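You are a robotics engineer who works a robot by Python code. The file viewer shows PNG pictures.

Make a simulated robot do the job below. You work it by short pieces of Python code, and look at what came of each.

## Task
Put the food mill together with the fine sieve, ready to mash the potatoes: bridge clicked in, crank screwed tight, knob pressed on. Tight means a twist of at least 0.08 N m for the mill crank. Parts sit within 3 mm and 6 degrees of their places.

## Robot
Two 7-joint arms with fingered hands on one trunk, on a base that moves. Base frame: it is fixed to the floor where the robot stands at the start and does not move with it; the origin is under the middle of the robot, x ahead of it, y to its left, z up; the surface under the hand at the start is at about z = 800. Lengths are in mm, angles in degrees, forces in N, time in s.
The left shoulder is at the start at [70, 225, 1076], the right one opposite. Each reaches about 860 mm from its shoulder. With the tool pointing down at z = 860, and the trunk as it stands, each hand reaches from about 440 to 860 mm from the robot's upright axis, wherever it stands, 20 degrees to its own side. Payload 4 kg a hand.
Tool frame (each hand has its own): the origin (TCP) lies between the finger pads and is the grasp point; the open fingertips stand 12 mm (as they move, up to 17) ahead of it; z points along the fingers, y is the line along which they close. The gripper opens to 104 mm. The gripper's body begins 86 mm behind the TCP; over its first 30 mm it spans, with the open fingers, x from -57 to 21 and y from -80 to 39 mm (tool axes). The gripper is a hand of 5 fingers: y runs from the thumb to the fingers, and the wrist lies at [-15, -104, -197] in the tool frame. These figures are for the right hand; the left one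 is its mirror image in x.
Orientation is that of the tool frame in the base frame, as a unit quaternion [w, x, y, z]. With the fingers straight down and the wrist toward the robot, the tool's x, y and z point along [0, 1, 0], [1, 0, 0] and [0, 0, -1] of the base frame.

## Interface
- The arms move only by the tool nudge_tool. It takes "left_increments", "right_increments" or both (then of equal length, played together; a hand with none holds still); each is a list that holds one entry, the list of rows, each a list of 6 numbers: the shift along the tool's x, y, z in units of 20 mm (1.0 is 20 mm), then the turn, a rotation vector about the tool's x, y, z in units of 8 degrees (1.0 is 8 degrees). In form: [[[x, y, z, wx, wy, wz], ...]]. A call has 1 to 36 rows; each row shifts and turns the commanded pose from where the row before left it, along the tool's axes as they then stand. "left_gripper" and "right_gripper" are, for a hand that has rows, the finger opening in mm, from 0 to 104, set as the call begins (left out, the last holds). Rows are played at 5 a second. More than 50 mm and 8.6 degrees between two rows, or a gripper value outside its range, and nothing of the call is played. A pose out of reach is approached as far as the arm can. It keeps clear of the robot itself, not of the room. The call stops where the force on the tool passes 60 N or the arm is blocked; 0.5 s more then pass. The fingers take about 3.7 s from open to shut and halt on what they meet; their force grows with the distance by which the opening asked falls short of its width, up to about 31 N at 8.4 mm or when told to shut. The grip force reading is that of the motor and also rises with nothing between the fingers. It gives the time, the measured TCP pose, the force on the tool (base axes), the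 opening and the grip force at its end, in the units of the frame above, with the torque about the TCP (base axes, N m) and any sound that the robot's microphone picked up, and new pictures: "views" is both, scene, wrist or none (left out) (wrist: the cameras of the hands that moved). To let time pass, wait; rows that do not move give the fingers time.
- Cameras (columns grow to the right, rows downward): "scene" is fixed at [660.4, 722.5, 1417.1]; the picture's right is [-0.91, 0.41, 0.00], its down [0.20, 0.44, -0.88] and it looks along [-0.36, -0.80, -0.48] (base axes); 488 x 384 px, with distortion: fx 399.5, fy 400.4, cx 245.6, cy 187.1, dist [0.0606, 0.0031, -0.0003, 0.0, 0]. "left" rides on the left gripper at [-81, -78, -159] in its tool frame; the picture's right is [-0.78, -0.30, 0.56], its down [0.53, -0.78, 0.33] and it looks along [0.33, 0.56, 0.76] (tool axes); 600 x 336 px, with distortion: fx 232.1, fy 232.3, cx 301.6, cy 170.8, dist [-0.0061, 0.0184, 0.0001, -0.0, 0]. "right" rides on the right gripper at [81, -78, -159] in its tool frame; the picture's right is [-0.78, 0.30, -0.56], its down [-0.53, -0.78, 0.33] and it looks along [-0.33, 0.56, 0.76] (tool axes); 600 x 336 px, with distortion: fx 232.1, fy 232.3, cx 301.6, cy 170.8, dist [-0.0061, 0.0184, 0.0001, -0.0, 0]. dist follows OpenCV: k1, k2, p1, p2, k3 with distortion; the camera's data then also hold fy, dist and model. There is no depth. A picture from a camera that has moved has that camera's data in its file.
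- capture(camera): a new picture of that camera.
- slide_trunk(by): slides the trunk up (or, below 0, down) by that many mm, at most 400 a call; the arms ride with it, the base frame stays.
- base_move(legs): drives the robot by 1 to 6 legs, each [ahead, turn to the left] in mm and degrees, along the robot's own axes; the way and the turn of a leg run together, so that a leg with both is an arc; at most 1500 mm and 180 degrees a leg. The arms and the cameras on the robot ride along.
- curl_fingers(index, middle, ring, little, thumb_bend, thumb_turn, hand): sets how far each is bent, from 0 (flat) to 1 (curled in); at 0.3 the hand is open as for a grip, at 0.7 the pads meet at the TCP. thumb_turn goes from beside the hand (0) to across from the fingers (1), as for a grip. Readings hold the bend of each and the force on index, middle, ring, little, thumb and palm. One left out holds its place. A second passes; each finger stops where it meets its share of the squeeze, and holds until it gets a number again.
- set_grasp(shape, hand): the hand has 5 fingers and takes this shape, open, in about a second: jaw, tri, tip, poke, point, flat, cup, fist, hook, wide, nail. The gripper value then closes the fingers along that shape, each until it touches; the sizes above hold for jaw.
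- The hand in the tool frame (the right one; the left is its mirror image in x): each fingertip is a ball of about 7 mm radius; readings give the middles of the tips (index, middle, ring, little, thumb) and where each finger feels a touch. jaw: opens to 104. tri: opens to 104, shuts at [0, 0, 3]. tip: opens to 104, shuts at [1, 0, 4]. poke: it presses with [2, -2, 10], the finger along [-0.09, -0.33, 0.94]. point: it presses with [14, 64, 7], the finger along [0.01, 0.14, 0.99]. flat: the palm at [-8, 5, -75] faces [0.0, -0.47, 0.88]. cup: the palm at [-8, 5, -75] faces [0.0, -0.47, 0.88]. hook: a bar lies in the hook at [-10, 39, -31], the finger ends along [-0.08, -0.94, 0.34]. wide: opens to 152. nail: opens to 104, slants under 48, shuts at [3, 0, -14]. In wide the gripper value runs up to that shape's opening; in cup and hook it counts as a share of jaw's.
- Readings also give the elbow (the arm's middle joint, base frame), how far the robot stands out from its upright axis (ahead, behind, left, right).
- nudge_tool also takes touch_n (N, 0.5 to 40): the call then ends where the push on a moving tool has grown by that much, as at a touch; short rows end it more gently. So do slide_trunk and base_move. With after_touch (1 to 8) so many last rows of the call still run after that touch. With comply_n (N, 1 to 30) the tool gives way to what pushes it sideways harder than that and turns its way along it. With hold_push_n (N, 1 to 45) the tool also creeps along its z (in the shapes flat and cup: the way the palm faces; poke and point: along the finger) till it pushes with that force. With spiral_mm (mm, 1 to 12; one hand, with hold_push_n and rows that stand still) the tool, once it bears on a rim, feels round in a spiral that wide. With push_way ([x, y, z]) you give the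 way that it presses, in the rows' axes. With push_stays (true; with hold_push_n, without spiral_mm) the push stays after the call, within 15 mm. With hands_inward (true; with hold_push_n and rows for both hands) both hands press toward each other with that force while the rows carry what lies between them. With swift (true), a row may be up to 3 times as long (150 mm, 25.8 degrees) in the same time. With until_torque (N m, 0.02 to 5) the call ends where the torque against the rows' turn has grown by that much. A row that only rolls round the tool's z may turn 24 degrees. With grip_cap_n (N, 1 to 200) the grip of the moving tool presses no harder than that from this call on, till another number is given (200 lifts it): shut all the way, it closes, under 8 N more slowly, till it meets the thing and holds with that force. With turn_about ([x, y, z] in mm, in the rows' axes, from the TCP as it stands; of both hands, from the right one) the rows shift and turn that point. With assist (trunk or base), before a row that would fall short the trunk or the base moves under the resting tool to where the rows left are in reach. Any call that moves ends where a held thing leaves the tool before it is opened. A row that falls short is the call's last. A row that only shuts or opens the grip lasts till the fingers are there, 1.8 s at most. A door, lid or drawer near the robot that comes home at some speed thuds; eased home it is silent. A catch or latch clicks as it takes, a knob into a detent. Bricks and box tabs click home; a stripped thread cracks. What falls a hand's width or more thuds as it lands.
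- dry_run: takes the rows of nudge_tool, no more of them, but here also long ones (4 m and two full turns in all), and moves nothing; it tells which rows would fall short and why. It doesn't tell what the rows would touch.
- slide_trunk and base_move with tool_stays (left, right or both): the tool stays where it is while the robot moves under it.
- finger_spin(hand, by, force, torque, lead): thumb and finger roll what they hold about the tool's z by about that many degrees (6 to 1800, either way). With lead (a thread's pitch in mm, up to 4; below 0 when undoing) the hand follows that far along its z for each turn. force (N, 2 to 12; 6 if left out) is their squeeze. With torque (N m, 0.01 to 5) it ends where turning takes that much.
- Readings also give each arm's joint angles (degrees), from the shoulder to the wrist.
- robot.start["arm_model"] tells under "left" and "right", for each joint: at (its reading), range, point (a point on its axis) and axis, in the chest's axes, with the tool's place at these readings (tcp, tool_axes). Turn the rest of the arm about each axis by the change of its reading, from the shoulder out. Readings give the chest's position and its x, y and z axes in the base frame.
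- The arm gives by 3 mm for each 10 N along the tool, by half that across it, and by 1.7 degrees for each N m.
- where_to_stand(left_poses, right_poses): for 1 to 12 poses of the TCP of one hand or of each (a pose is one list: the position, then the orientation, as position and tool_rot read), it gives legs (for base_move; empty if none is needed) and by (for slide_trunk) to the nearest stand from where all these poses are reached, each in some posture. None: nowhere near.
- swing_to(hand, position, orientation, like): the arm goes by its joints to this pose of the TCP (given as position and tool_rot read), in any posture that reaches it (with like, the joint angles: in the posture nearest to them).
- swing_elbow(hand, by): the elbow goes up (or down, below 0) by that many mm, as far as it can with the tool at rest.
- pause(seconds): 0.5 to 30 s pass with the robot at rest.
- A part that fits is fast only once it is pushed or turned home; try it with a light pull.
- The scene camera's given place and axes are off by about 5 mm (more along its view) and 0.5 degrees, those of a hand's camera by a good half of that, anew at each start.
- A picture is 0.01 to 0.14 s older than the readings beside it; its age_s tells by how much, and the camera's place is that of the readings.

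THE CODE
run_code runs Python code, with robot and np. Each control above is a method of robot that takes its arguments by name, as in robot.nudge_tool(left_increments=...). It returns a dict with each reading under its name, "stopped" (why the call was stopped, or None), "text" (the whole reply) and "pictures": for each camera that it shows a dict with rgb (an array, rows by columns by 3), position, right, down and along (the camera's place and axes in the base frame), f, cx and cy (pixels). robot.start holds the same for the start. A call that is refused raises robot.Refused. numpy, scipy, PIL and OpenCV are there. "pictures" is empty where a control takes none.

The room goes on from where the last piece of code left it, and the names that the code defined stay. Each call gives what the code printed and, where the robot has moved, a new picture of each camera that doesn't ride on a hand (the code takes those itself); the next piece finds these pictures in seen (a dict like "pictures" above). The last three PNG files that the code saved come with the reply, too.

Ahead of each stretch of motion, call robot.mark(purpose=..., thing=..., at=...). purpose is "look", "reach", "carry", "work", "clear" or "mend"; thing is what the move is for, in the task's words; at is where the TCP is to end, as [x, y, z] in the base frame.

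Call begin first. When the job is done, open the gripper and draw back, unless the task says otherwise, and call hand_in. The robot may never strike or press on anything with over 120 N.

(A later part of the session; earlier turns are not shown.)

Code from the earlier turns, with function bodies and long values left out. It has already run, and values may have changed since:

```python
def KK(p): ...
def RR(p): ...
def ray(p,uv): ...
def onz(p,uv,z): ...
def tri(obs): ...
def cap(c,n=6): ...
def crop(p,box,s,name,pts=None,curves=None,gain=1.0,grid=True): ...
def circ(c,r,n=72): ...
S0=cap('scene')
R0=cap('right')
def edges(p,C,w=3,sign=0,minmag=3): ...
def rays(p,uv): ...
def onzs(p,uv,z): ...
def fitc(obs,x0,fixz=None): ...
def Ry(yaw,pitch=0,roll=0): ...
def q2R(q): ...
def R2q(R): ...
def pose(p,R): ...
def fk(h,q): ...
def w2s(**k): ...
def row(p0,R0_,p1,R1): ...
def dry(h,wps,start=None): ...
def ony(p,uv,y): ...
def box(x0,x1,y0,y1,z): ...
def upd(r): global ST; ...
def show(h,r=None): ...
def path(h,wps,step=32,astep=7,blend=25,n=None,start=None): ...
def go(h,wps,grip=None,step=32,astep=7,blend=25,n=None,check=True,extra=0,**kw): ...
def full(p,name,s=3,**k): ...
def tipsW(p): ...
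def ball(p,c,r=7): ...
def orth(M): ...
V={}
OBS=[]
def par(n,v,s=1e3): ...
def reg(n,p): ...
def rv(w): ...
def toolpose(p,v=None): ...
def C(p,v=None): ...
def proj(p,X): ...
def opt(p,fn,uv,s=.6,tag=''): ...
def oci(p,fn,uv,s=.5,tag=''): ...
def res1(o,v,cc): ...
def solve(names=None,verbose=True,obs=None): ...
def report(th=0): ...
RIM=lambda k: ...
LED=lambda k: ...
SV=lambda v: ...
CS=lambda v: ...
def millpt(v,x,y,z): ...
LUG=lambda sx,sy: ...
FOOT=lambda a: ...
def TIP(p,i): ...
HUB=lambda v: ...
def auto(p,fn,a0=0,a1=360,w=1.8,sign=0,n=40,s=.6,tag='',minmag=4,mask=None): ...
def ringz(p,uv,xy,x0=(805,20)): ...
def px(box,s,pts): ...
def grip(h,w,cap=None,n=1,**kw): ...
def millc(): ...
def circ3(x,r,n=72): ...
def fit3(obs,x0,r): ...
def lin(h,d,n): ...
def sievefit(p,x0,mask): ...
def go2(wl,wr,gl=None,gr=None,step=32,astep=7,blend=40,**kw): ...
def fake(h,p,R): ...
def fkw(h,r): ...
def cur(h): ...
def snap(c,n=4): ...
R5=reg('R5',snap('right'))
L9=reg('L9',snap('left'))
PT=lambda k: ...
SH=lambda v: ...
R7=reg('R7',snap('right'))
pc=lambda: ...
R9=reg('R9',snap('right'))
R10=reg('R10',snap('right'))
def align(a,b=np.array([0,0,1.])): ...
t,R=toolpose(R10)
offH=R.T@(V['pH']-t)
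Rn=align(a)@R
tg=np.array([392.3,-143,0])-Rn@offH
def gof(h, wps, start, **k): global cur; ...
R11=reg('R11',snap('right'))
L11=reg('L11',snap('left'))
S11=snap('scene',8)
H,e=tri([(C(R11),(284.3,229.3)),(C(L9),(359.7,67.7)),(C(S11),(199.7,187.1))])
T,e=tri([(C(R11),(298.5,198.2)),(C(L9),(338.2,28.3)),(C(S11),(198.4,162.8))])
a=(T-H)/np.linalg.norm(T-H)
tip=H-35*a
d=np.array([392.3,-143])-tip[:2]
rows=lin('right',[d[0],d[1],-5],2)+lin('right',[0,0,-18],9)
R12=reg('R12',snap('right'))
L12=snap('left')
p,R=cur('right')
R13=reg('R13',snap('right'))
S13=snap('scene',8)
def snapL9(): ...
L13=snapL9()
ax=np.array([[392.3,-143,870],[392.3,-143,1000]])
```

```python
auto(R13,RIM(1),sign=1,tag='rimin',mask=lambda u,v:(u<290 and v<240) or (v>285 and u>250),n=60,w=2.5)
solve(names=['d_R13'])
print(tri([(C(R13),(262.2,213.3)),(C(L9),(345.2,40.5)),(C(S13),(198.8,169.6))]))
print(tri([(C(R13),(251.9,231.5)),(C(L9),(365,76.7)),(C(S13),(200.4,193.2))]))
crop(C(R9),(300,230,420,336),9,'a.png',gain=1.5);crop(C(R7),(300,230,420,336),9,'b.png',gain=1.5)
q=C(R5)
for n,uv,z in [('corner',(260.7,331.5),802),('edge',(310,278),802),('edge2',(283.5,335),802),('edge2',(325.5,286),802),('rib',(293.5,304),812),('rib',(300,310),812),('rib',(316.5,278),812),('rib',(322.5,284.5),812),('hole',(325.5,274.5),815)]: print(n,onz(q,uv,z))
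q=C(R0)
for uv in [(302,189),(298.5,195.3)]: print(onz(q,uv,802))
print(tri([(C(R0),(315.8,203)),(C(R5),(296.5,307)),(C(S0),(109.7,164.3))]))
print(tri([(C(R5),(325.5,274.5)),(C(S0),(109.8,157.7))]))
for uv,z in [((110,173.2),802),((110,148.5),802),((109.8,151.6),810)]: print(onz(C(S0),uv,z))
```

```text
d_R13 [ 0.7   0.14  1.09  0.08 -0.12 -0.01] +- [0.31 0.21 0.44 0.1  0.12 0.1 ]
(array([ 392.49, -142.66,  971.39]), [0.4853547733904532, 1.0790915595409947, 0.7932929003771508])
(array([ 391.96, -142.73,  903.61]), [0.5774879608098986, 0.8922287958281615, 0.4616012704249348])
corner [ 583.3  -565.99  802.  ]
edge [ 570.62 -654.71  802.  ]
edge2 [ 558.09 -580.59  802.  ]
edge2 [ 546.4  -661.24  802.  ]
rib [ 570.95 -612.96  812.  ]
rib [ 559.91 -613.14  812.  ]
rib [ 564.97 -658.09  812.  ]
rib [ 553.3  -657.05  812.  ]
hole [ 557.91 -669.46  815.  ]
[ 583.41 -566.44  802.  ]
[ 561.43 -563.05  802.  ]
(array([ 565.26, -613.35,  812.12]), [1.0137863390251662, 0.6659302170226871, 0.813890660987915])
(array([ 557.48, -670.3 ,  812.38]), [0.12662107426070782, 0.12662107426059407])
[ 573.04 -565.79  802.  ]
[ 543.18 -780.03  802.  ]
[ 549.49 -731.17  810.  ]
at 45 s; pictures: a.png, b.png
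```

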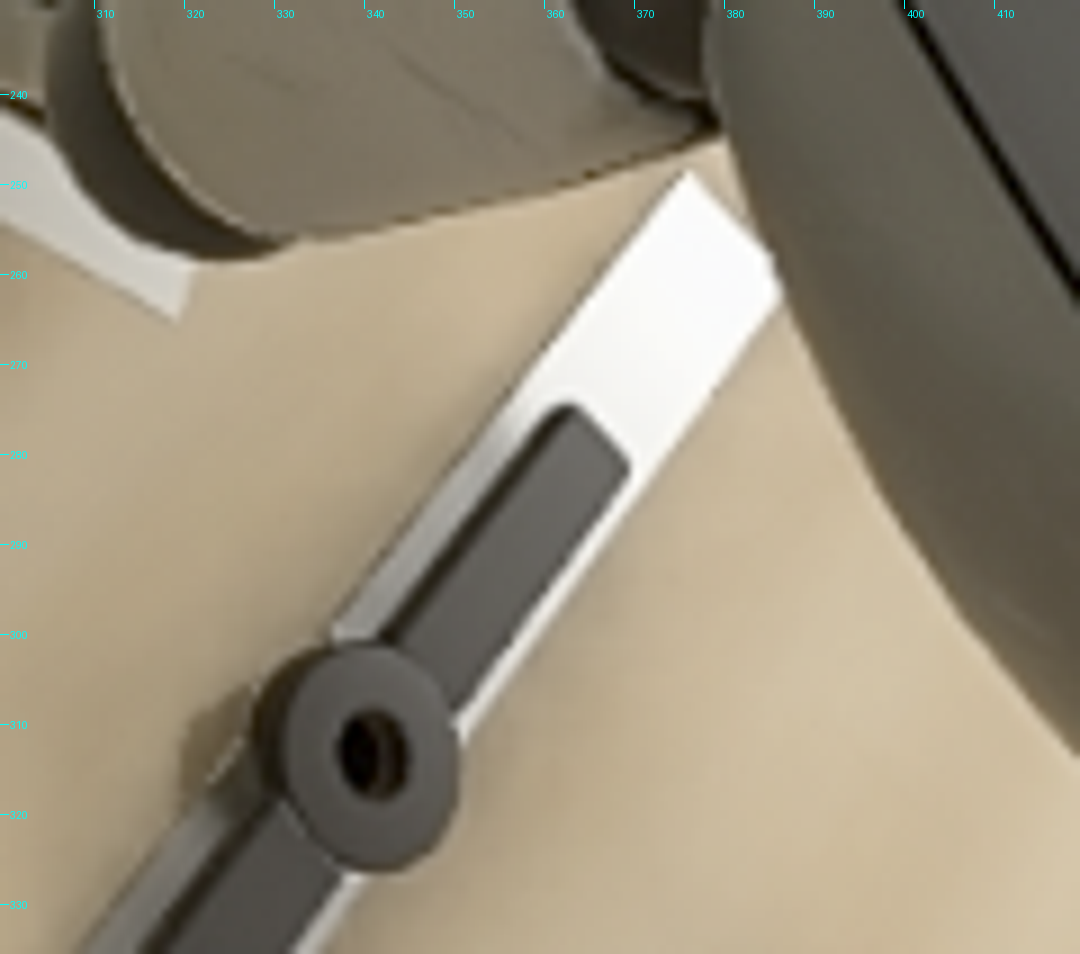

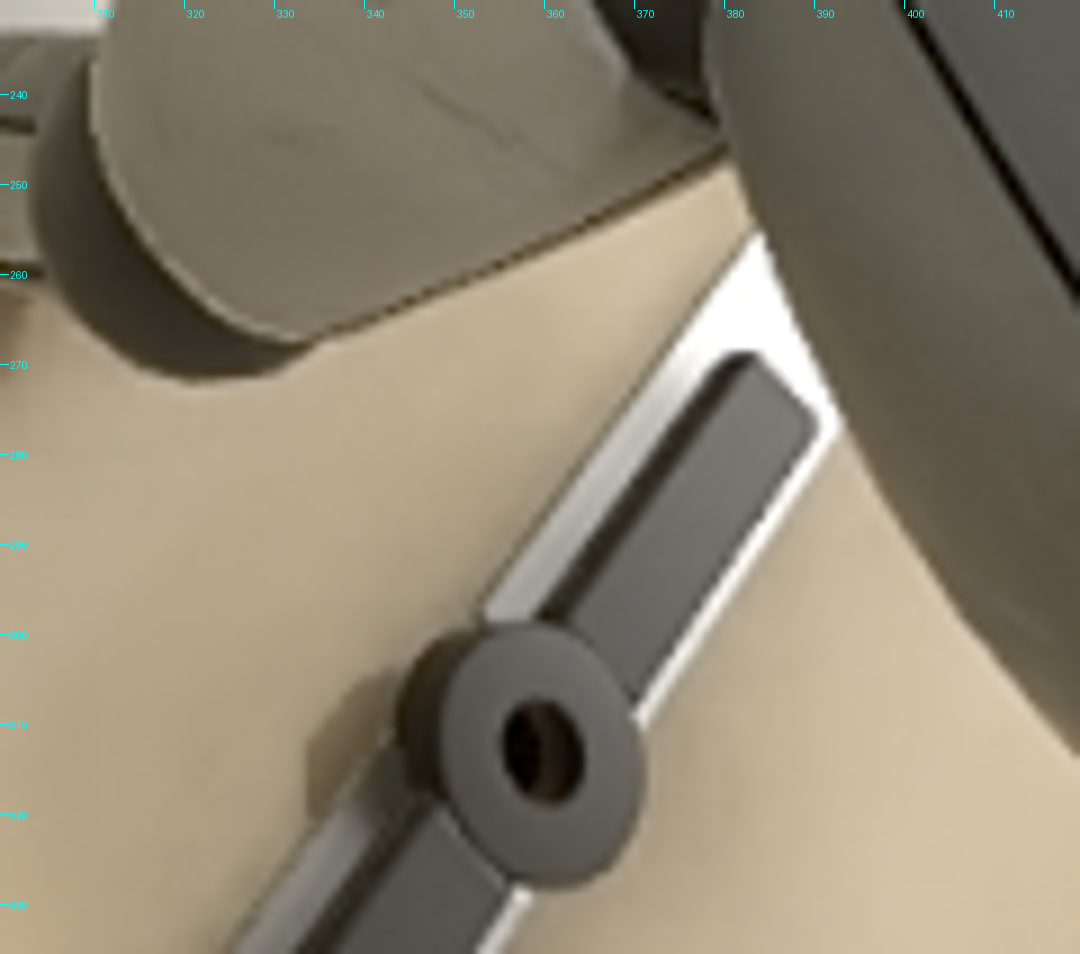

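```python
par('br',[557.5,-670,813,82]);par('brg',[107,12,802,14])
def brpt(v,x,y,z):
    a=np.radians(v['br'][3]);return np.array([v['br'][0]+x*np.cos(a)-y*np.sin(a),v['br'][1]+x*np.sin(a)+y*np.cos(a),z])
BH=lambda v:v['br'][:3]
BC=lambda sx,sy:(lambda v:brpt(v,sx*v['brg'][0],sy*v['brg'][1],v['brg'][2]))
opt(R9,BH,(341,313.3),.4,'bh');opt(R7,BH,(359.9,313),.4,'bh');opt(S0,BH,(109.8,157.7),.7,'bh')
opt(R9,BC(-1,-1),(376,248.3),.6,'bc');opt(R5,BC(1,-1),(260.7,331.5),.6,'bc');opt(R0,BC(1,-1),(302,189),.7,'bc');opt(R0,BC(1,1),(298.4,195.4),.7,'bc');opt(S0,BC(1,0),(110,173),.6,'bc')
def oln(p,fn,uv,s=.5,tag=''): OBS.append(('l',p,fn,np.array(uv,float),s,tag))
BE=lambda sy:(lambda v:(BC(1,sy)(v),BC(-1,sy)(v)))
oln(R9,BE(1),px((300,230),9,[(780,300),(465,740),(305,950)]),.6,'be');oln(R7,BE(1),px((300,230),9,[(840,425),(643,725),(492,950)]),.6,'be');oln(R5,BE(1),[(283.5,335),(325.3,286)],.6,'be')
solve(verbose=['m_right','br','brg','mill']);report(.8)
yb=V['br'][3]-90;Rb=Ry(yb);tg=np.r_[V['br'][:2],0]-Rb@np.array([-2.3,0,0])
robot.mark(purpose='reach',thing='bridge',at=[float(tg[0]),float(tg[1]),812])
r=upd(robot.set_grasp(shape='tri',hand='right'));show('right')
print(dry('right',[((450,-350,1020),Ry(15,0,8)),((545,-640,920),Rb),(tg+[0,0,850],Rb),(tg+[0,0,811],Rb),(tg+[0,0,900],Rb),((450,-350,1020),Ry(45)),((393,-143,1020),Ry(87)),((393,-143,945),Ry(87))])['text'])
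```

```text
m_right [ 1.1   2.21 -1.71 -0.16 -0.12 -0.01] +- [0.63 0.77 0.65 0.13 0.11 0.1 ]
mill [ 392.77 -143.4 ] +- [0.42 0.43]
br [ 557.39 -672.06  812.78   82.1 ] +- [0.69 0.76 1.69 0.28]
brg [108.36  11.45 802.51  14.  ] +- [   0.76    0.34    1.63 1000.  ]
L1 tip 2 [-0.04  1.22]
R10 tipx 2 [-1.33  0.06]
right t 45.4 stop None pos [401.7, -164.7, 1014.5] yaw 32.1 z [-0.145, 0.236, -0.961] F [-0.1, 0.8, -0.4] T [0.02, -0.01, 0.0] w 94.5 gf 0.1 [0.0, 0.0, 0.1, 0.0, 0.0, 0.1]
   tips [[8.4, 58.2, 2.0], [-8.8, 55.5, 4.8], [-25.1, -6.5, -54.7], [-36.2, -7.7, -61.5], [0.2, -58.3, 0.9]] q [-11.6, 126.6, 23.8, 129.4, 130.6, -34.9, 15.2]
every row is in reach
right fingertips at the last pose, as now bent (base frame): [[388.0, -85.0, 942.0], [405.0, -86.0, 941.0], [417.0, -152.0, 1000.0], [428.0, -153.0, 1007.0], [390.0, -203.0, 944.0]]
at 46 s; pictures: scene
```

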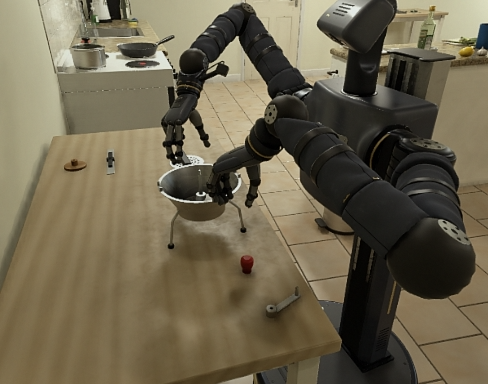

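```python
tg=np.r_[V['br'][:2],0]-Rb@np.array([0,.5,0])
go('right',[((450,-350,1015),Ry(15,0,8)),((548,-650,905),Rb),(tg+[0,0,865],Rb),(tg+[0,0,835],Rb)],grip=46,step=36,blend=40)
R14=reg('R14',snap('right'))
def brc(v=None):
    v=v or V;return [np.array([BC(*s)(v) for s in [(1,1),(1,-1),(-1,-1),(-1,1),(1,1)]]),circ(v['br'][:3],14)]
full(C(R14),'a.png',gain=1.3,curves=brc())
crop(C(R14),(240,170,330,270),11,'b.png',gain=1.4,curves=brc())
```

```text
right t 49.8 stop None pos [555.1, -672.1, 836.7] yaw -7.7 z [0.007, 0.001, -1.0] F [-0.3, -1.1, -0.4] T [0.0, 0.01, -0.03] w 45.8 gf 0.1 [0.1, 0.0, 0.0, 0.0, 0.0, 0.0]
   tips [[8.7, 29.2, 3.8], [-9.4, 30.3, 3.9], [-25.1, -6.5, -54.7], [-36.2, -7.7, -61.5], [-0.4, -31.0, 2.9]] q [-60.2, 111.3, 28.5, 53.8, 138.0, -36.3, -29.6]
   extra {"right joints allow a turn about the tool's z of": [90.0, -10.0]}
at 50 s; pictures: scene, a.png, b.png
```

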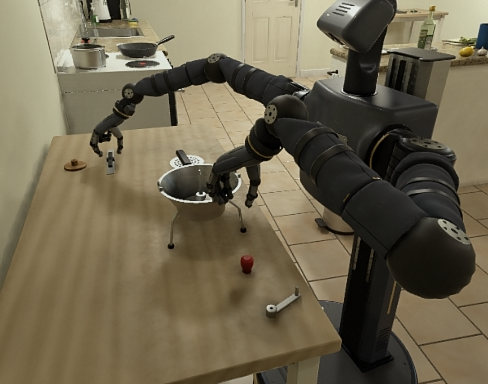

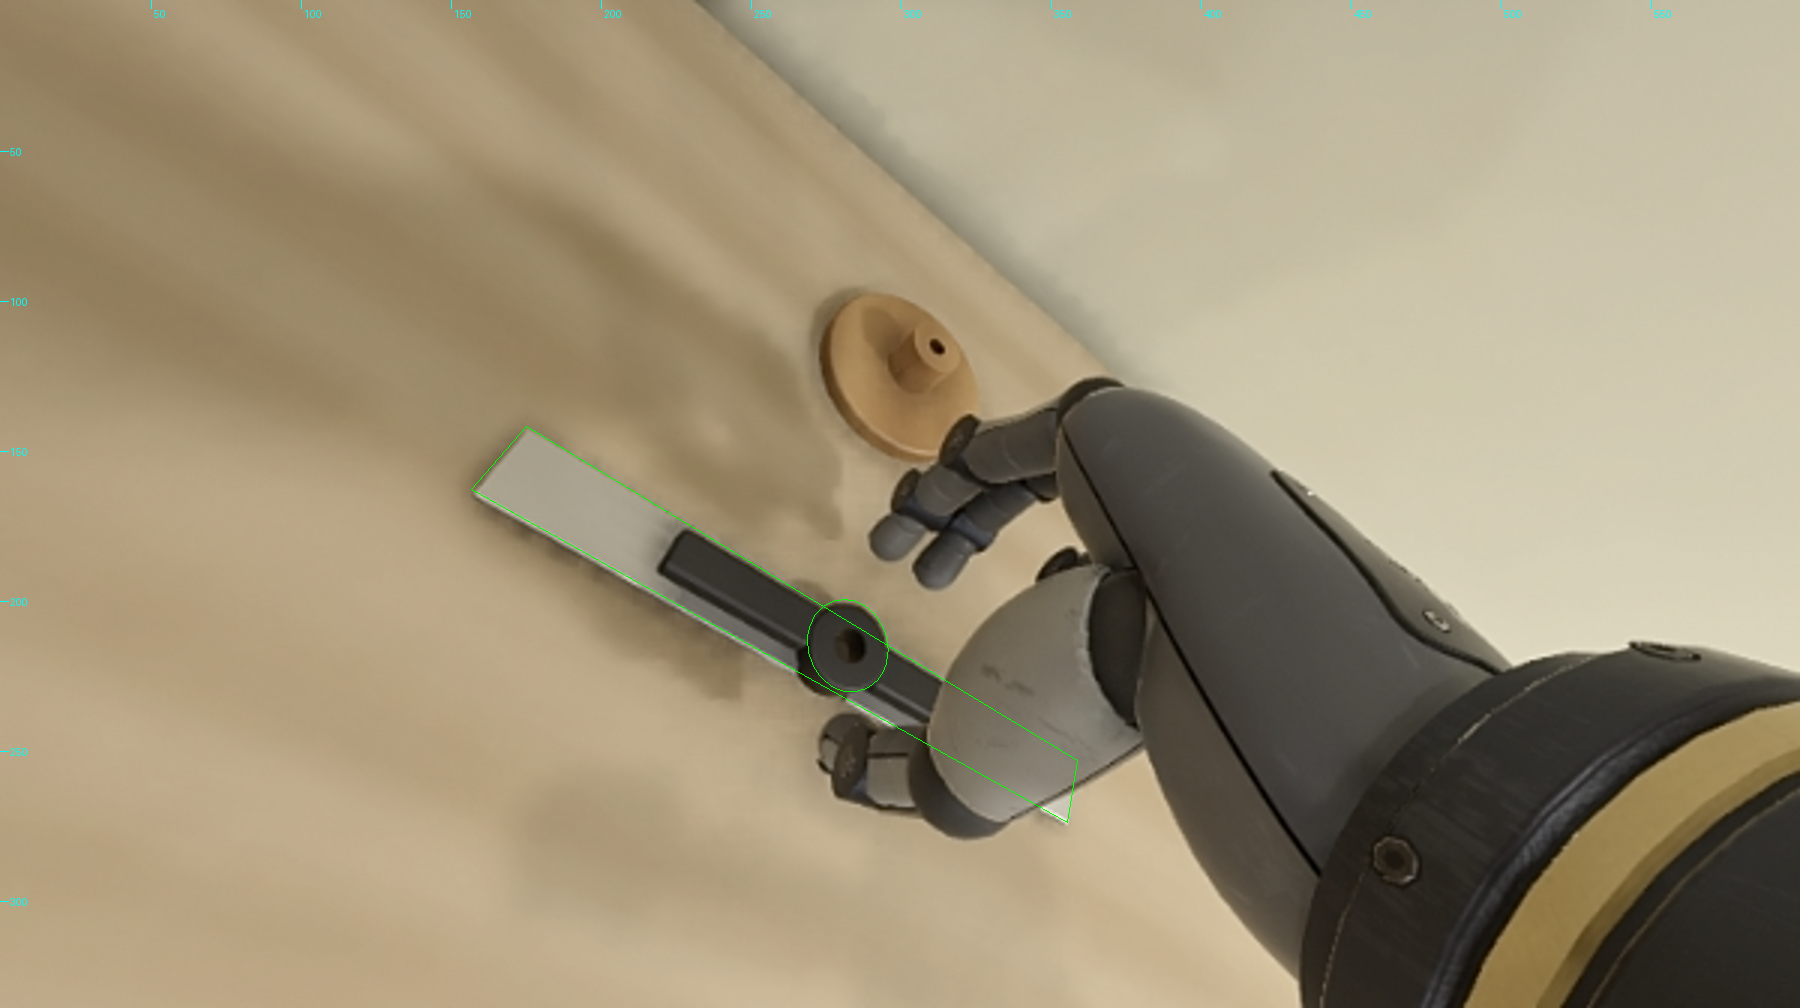

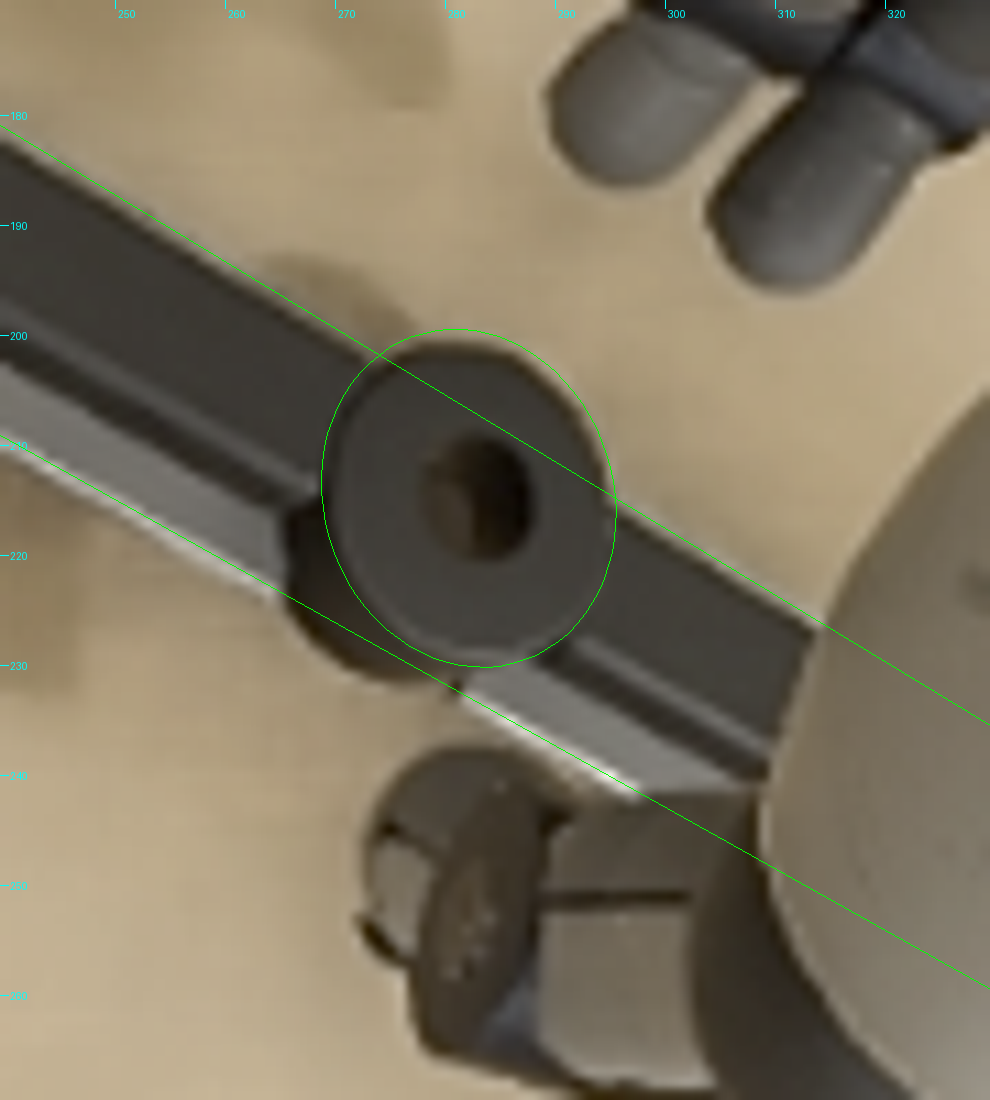

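```python
opt(R14,BH,(282.7,214.8),.4,'bh');opt(R14,BC(1,-1),(175.7,142.2),.6,'bc');opt(R14,BC(1,1),(157.3,163.2),.6,'bc');opt(R14,BC(-1,1),(355.3,273.7),.6,'bc')
solve(verbose=['m_right','br','brg','d_R14'])
t,R=toolpose(R14);yb=V['br'][3]-90;Rb=Ry(yb);tg=np.r_[V['br'][:2],0]-Rb@np.array([-.3,.3,0])
gof('right',[(tg+[0,0,819],Rb)],(t,R),step=10,right_gripper=40)
r=upd(robot.nudge_tool(right_increments=[[[0,0,.06,0,0,0]]*9+[[0,0,-.03,0,0,0]]],touch_n=2.5,after_touch=1));show('right')
print(cur('right')[0],tg)
if cur('right')[0][2]<814.5:
    grip('right',0,cap=22,n=2)
R15=reg('R15',snap('right'))
crop(C(R15),(150,120,400,300),6,'a.png',gain=1.4,curves=brc())
```

```text
m_right [ 1.04  2.09 -1.77 -0.16 -0.12  0.  ] +- [0.58 0.66 0.64 0.12 0.1  0.09]
br [ 557.4  -672.22  812.5    82.12] +- [0.47 0.49 1.15 0.19]
brg [108.19  11.45 802.43  14.  ] +- [   0.51    0.23    1.18 1000.  ]
d_R14 [-0.01  0.11  0.02  0.    0.   -0.  ] +- [0.37 0.35 0.38 0.1  0.1  0.1 ]
right t 50.9 stop None pos [557.5, -672.3, 819.9] yaw -8.4 z [0.0, 0.003, -1.0] F [-0.1, -0.1, -1.0] T [-0.01, 0.0, 0.01] w 38.2 gf 0.0 [0.0, 0.0, 0.0, 0.1, 0.0, 0.0]
   tips [[7.8, 27.2, 4.1], [-8.6, 26.7, 3.8], [-25.1, -6.5, -54.7], [-36.2, -7.7, -61.5], [-0.2, -27.4, 3.0]] q [-64.4, 112.0, 30.1, 52.5, 140.2, -34.9, -30.4]
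   extra {"right joints allow a turn about the tool's z of": [80.0, 0.0]}
right t 53.5 stop None pos [557.5, -672.3, 812.3] yaw -8.3 z [0.0, 0.003, -1.0] F [-0.1, 0.0, 0.9] T [-0.02, 0.0, 0.01] w 39.8 gf 0.1 [0.0, 0.0, 0.0, 0.0, 0.0, 0.1]
   tips [[7.8, 27.2, 4.1], [-8.6, 26.7, 3.8], [-25.1, -6.5, -54.7], [-36.2, -7.7, -61.5], [-0.3, -29.3, 3.4]] q [-65.8, 112.1, 30.9, 52.3, 140.8, -34.3, -30.9]
   extra {"right joints allow a turn about the tool's z of": [80.0, 0.0], 'a touch in row 8; it went on from row 10': ''}
[ 558.03 -672.32  812.89] [ 557.14 -671.88    0.  ]
right t 55.4 stop None pos [557.6, -672.2, 812.3] yaw -8.3 z [0.0, 0.003, -1.0] F [-0.5, -0.6, 0.4] T [0.0, 0.0, 0.0] w 18.9 gf 15.2 [7.0, 8.4, 0.0, 0.0, 14.6, 0.0]
   tips [[8.0, 15.9, 4.6], [-8.6, 15.7, 4.5], [-23.8, -6.7, -61.2], [-35.7, -7.3, -67.1], [0.8, -17.7, 2.7]] q [-65.9, 112.1, 30.9, 52.3, 140.9, -34.3, -31.0]
   extra {'left_mean force': [0.0, 0.05, -0.16], 'right_mean force': [-0.09, 0.24, 0.2], 'right_touch': [[7.1, 10.8, 4.4], [-8.3, 12.1, 3.6], None, None, [-0.7, -13.8, 3.2]], "right joints allow a turn about the tool's z of": [80.0, 0.0]}
at 55 s; pictures: scene, a.png
```

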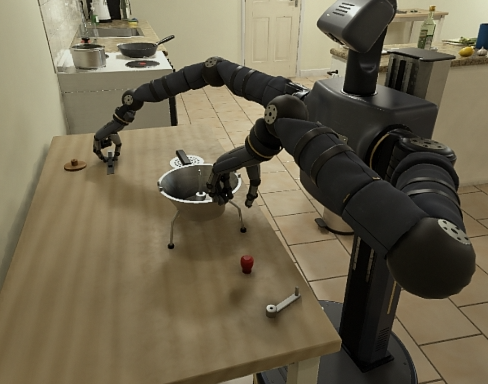

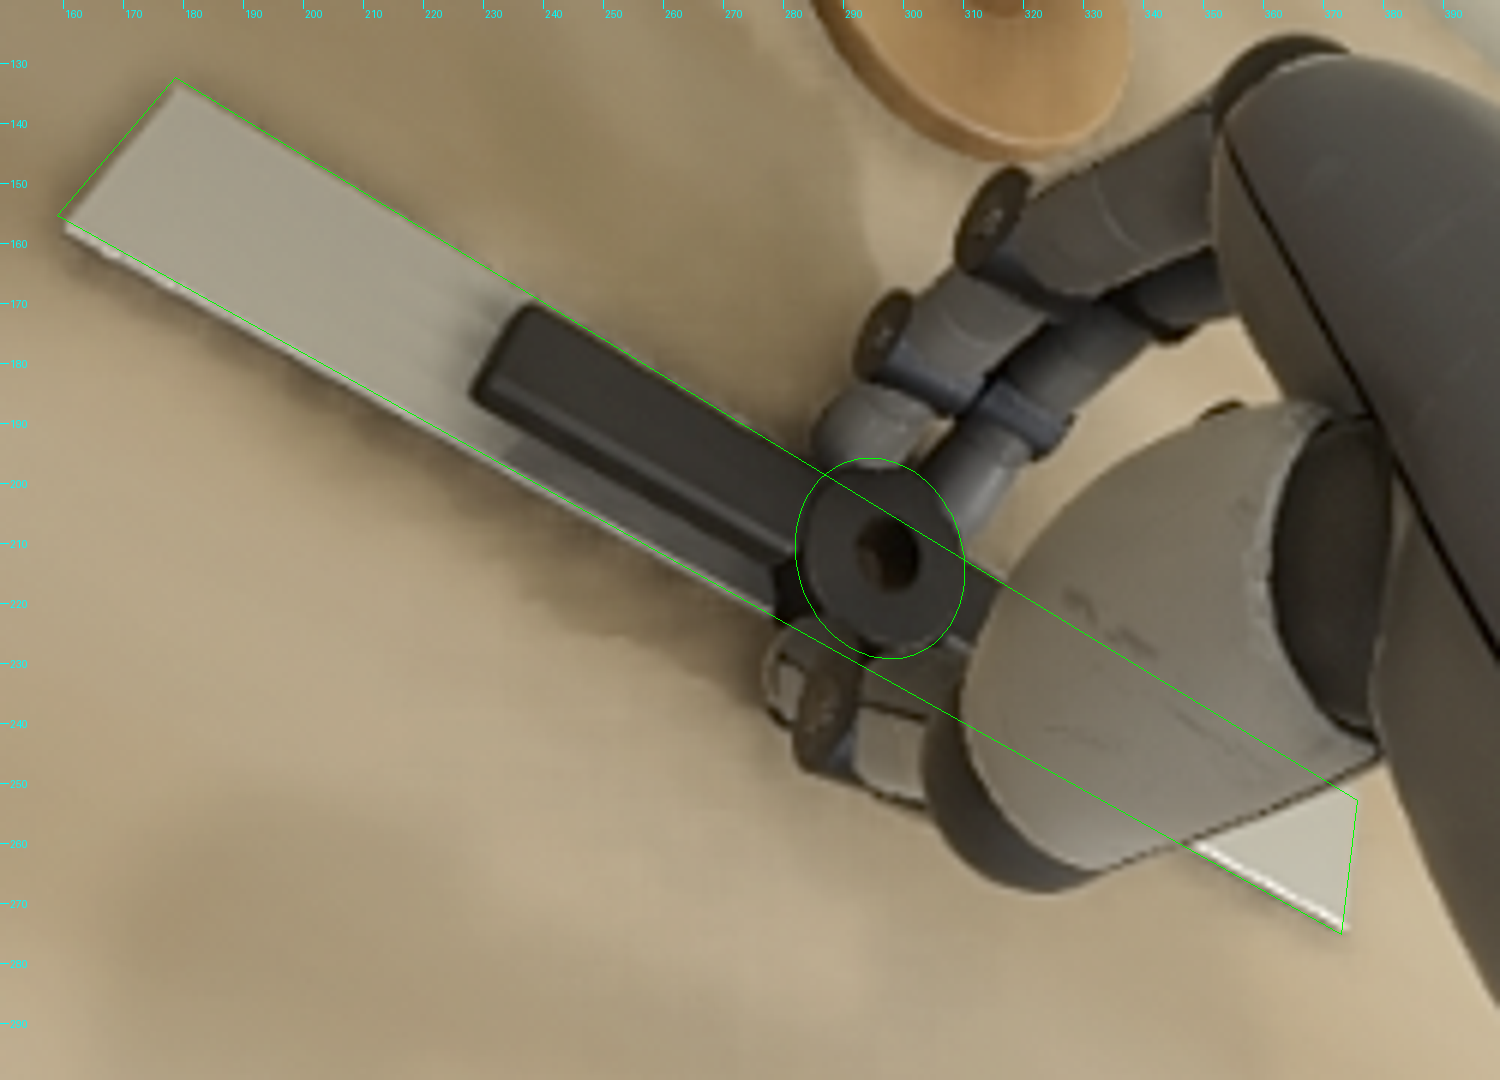

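```python
robot.mark(purpose='carry',thing='bridge',at=[392.5,-143,953])
p,R=cur('right');ym=V['yaw'][0]+90;Rm=Ry(ym)
rows=lin('right',[0,0,4],1)+lin('right',[0,0,9],1)
rows+=path('right',[((550,-660,900),Ry(-6)),((480,-480,1015),Ry(30)),((398,-170,1020),Ry(ym-3)),((392.5,-143,997),Rm)],step=32,astep=7,blend=30,start=(p+[0,0,13],R))
print(len(rows),robot.dry_run(right_increments=[rows])['text'][:100])
r=upd(robot.nudge_tool(right_increments=[rows]));show('right')
R16=reg('R16',snap('right'));L16=snapL9();S16=snap('scene',8)
lugs=lambda:[LUG(a,b)(V) for a in(1,-1) for b in(1,-1)]
crop(C(R16),(140,100,400,336),5,'a.png',gain=1.4,curves=millc()[:2],pts=lugs())
crop(C(L16),(250,0,470,140),6,'b.png',gain=1.2,curves=[ax])
crop(C(S16),(145,140,255,205),12,'c.png',gain=1.2,curves=[ax])
```

```text
25 every row is in reach
right fingertips at the last pose, as now bent (base frame): [[384.0, -126.0, 
right t 60.8 stop None pos [388.9, -143.6, 995.1] yaw 87.9 z [-0.004, -0.006, -1.0] F [-0.8, -0.3, -1.4] T [-0.03, 0.0, 0.0] w 16.8 gf 21.5 [9.1, 10.7, 0.1, 0.1, 19.6, 0.1]
   tips [[8.7, 15.3, 4.4], [-9.6, 14.9, 4.2], [-25.7, -3.7, -66.2], [-36.2, -4.6, -71.0], [-0.4, -18.5, 2.8]] q [-33.2, 128.1, 43.8, 120.6, 146.5, -50.3, -48.6]
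   extra {'right_touch': [[7.8, 11.2, 4.7], [-9.6, 10.5, 4.1], None, None, [-0.8, -13.0, 2.4]], "right joints allow a turn about the tool's z of": [50.0, -90.0]}
at 61 s; pictures: scene, a.png, b.png, c.png
```

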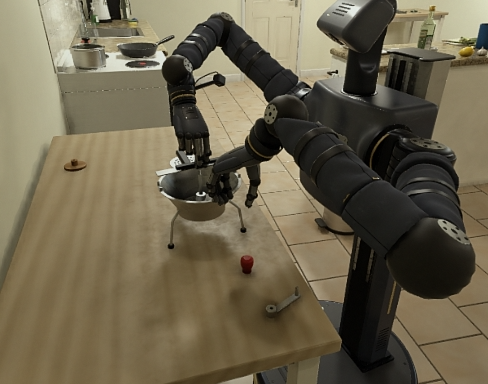

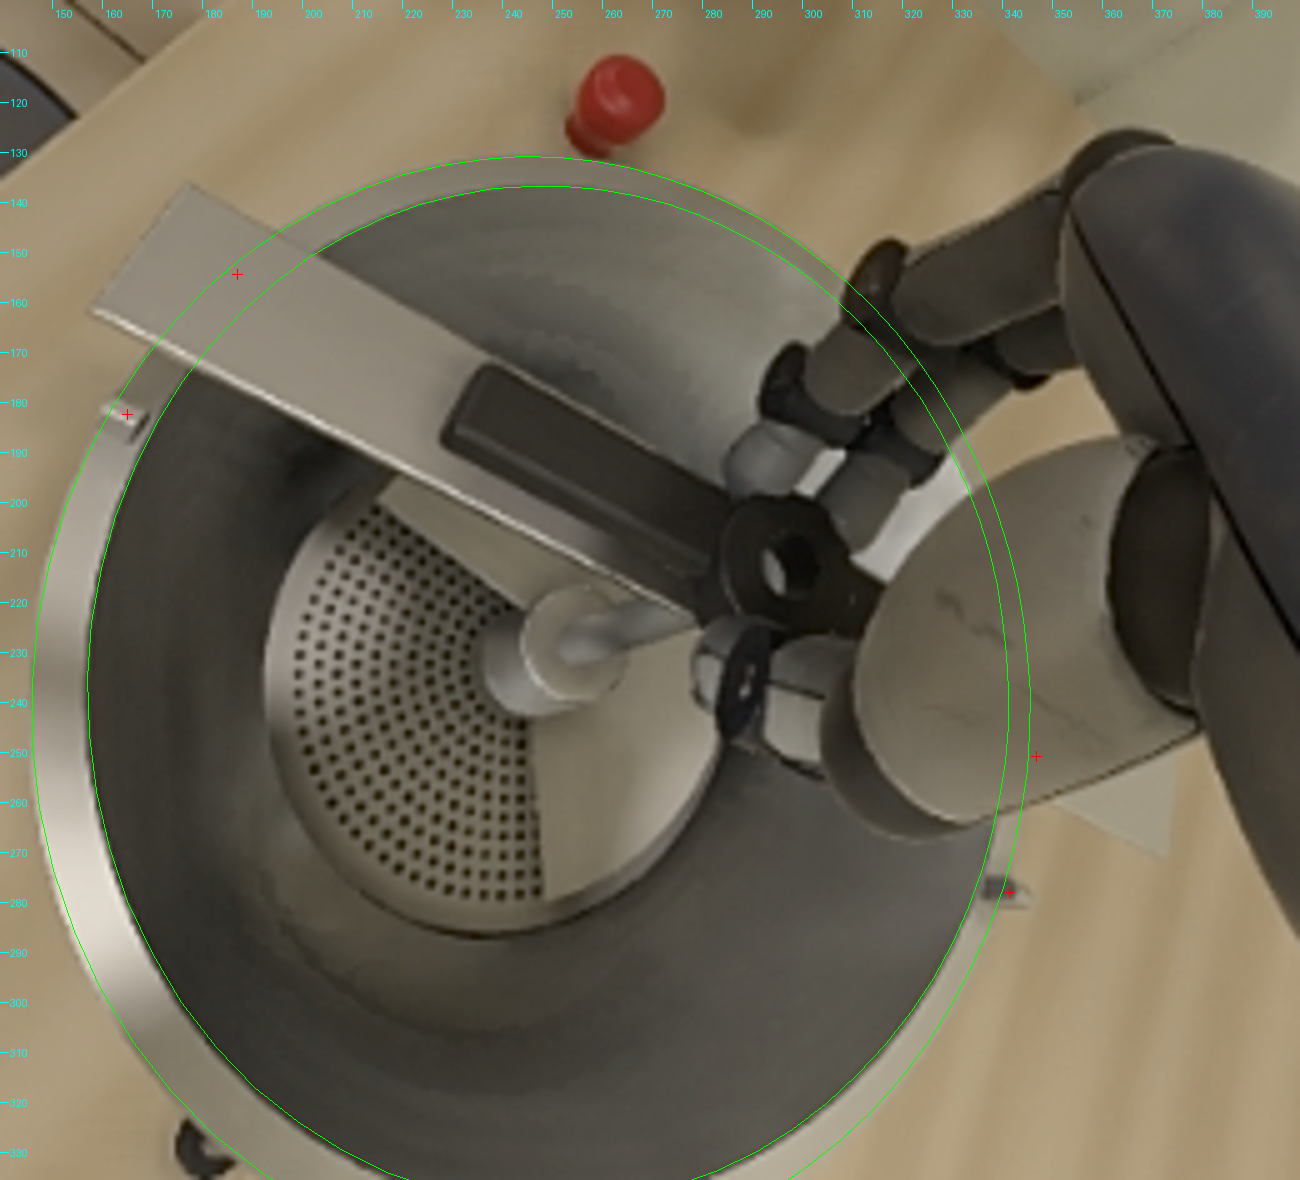

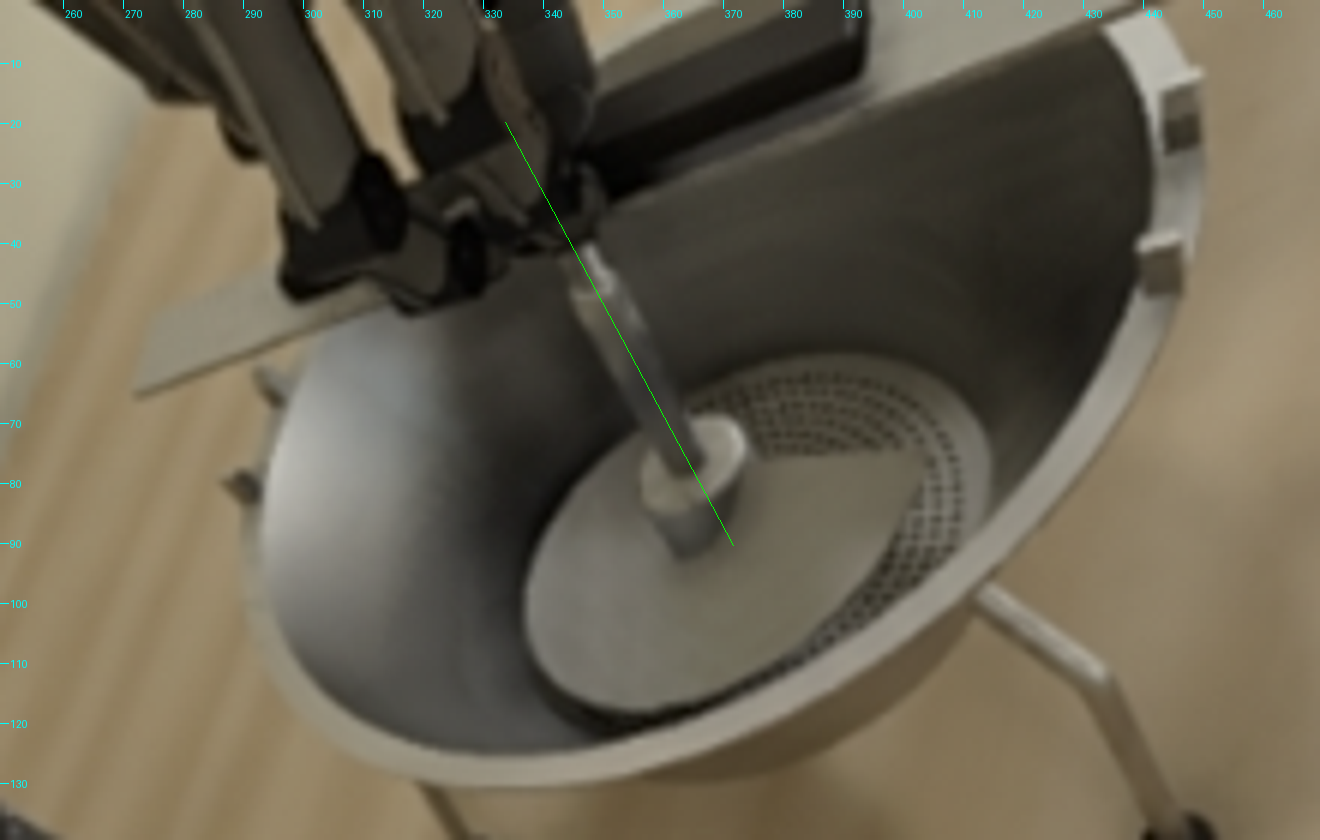

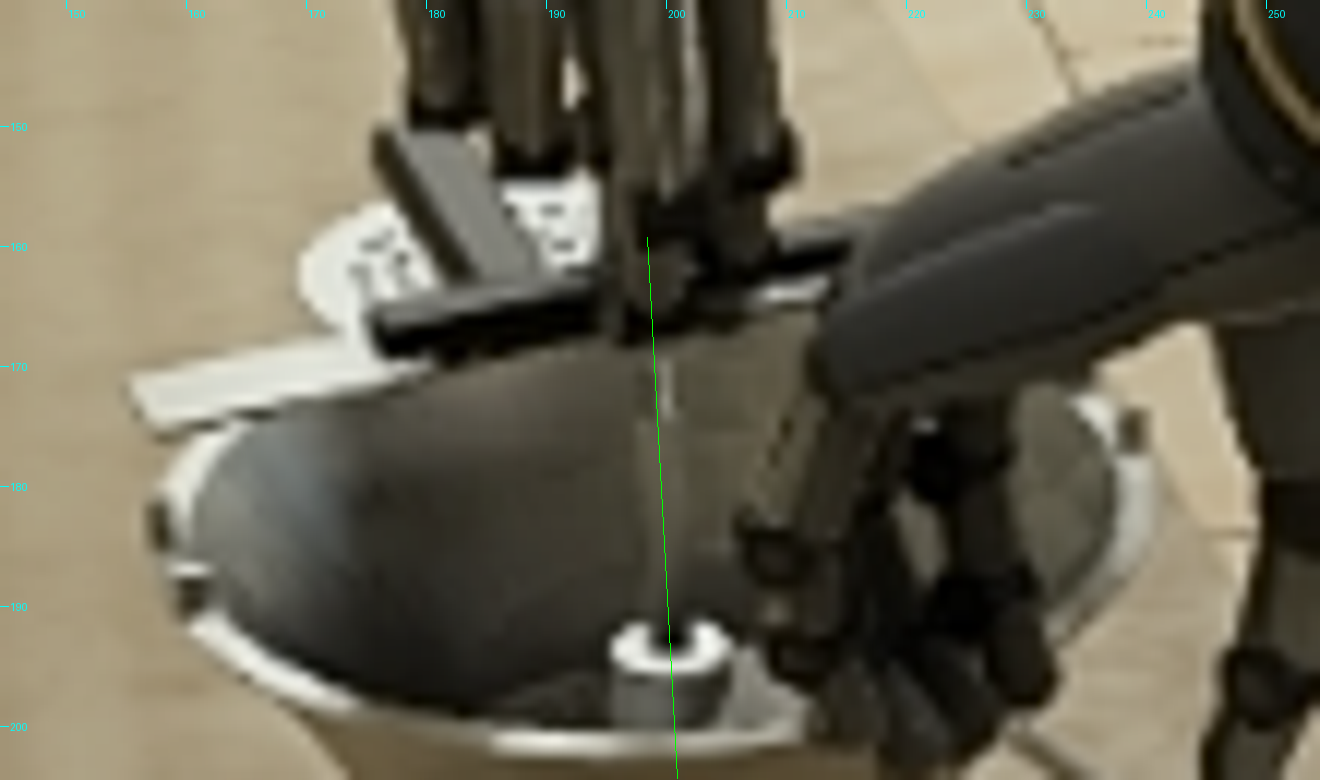

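```python
auto(R16,RIM(1),sign=1,tag='rimin',mask=lambda u,v:(u<200 and v>192) or (v>288),n=60,w=2.5)
opt(R16,LUG(-1,-1),(164.6,183),1,'lug');opt(R16,LUG(1,-1),(340.3,277.5),1,'lug')
par('hubm',[392,-142.7,903.6]);opt(R16,lambda v:v['hubm'],(254.2,228.3),.6,'hubm');opt(R13,lambda v:v['hubm'],(251.9,231.5),.5,'hubm');opt(L9,lambda v:v['hubm'],(365,76.7),.5,'hubm');opt(S0,lambda v:v['hubm'],(200.4,193.2),.5,'hubm')
opt(R16,lambda v:v['kn'],(265.3,116.5),1,'kn')
def BP(n,x,y,z): return lambda v:v[n][:3]+rv(v[n][3:])@np.array([x*v['brg'][0],y*v['brg'][1],z])
par('b1',[389,-143,985,0,0,-2])
for p,k,uv in [(R16,(-1,1,0),(177.5,136.3)),(R16,(-1,-1,0),(158.1,161.1)),(R16,(1,-1,0),(373.1,270.5)),(R16,(0,0,10.1),(297.9,212.5)),(L9,(1,1,0),(271.8,65)),(L9,(1,-1,0),(274.2,52.2)),(S0,(1,1,0),(157.6,175.4)),(S0,(1,-1,0),(155.3,171))]: opt(p,BP('b1',*k),uv,.6,'b1')
oln(L9,lambda v:(BP('b1',1,1,0)(v),BP('b1',-1,1,0)(v)),[(394.5,16.7),(439.5,.2)],.7,'b1')
solve(verbose=['m_right','mill','rim','yaw','hubm','b1','d_R16','kn']);report(.75)
t,R=toolpose(R16);print(t,R.T@(V['b1'][:3]-t))
```

```text
m_right [ 1.11  2.07 -1.63 -0.15 -0.16 -0.01] +- [0.55 0.62 0.6  0.11 0.1  0.09]
mill [ 393.   -143.56] +- [0.34 0.31]
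rim [939.5   97.77 104.88] +- [0.62 0.12 0.16]
yaw [-2.51] +- [0.14]
kn [355.68  65.95 837.4 ] +- [0.81 0.92 1.34]
d_R16 [-0.01  0.23 -0.13  0.05 -0.   -0.03] +- [0.31 0.32 0.36 0.1  0.1  0.1 ]
hubm [ 392.06 -142.99  903.09] +- [0.56 0.54 1.03]
b1 [ 391.37 -143.08  984.48   -0.71    0.77    0.67] +- [0.43 0.49 0.76 2.01 0.29 0.2 ]
L1 tip 2 [0.17 1.44]
L1 tip 2 [0.58 1.03]
L0 rimout 1 [0.77]
R0 rimout 2 [0.83 0.66]
R10 tipx 2 [-1.59 -0.01]
R16 lug 2 [0.91 0.89]
R16 kn 2 [ 1.3  -0.19]
[ 389.98 -143.3   995.31] [-1.42  0.32 10.82]
at 61 s; pictures: none, as the robot has not moved
```

```python
t,R=toolpose(R16);offB=R.T@(V['b1'][:3]-t);dR=rv([0,0,V['yaw'][0]])@rv([-.3,V['b1'][4],V['b1'][5]]).T;Rn=dR@R
tg=np.array([392.6,-143.1,0])-Rn@offB
rows=path('right',[(tg+[0,0,978],Rn)],n=2,start=(t,R))
dn=lambda mm,n,Rn:[[float(x) for x in Rn.T@np.array([0,0,-mm/20/n])]+[0,0,0]]*n
rows+=dn(12,3,Rn)+dn(12,5,Rn)
r=upd(robot.nudge_tool(right_increments=[rows],touch_n=4));show('right');print(tg+[0,0,954],cur('right')[0])
R17=reg('R17',snap('right'));L17=snapL9()
crop(C(R17),(140,100,400,336),5,'a.png',gain=1.4,pts=lugs())
crop(C(L17),(250,0,470,140),6,'b.png',gain=1.2)
```

```text
right t 63.3 stop None pos [391.4, -142.9, 963.7] yaw 84.6 z [0.008, 0.004, -1.0] F [-0.1, 0.5, -1.9] T [0.0, -0.02, 0.0] w 16.9 gf 21.8 [8.4, 12.2, 0.1, 0.1, 20.8, 0.0]
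   tips [[8.7, 15.3, 4.4], [-9.9, 15.4, 3.7], [-25.7, -3.7, -66.2], [-36.2, -4.6, -71.0], [-0.4, -18.5, 2.8]] q [-34.5, 127.7, 40.5, 123.9, 142.1, -43.2, -45.9]
   extra {'right_touch': [[7.2, 9.3, 4.1], [-8.9, 11.8, 4.0], None, None, [-1.4, -12.8, 3.1]], "right joints allow a turn about the tool's z of": [40.0, -90.0]}
[ 391.05 -143.29  964.81] [ 391.94 -142.57  964.58]
at 63 s; pictures: scene, a.png, b.png
```

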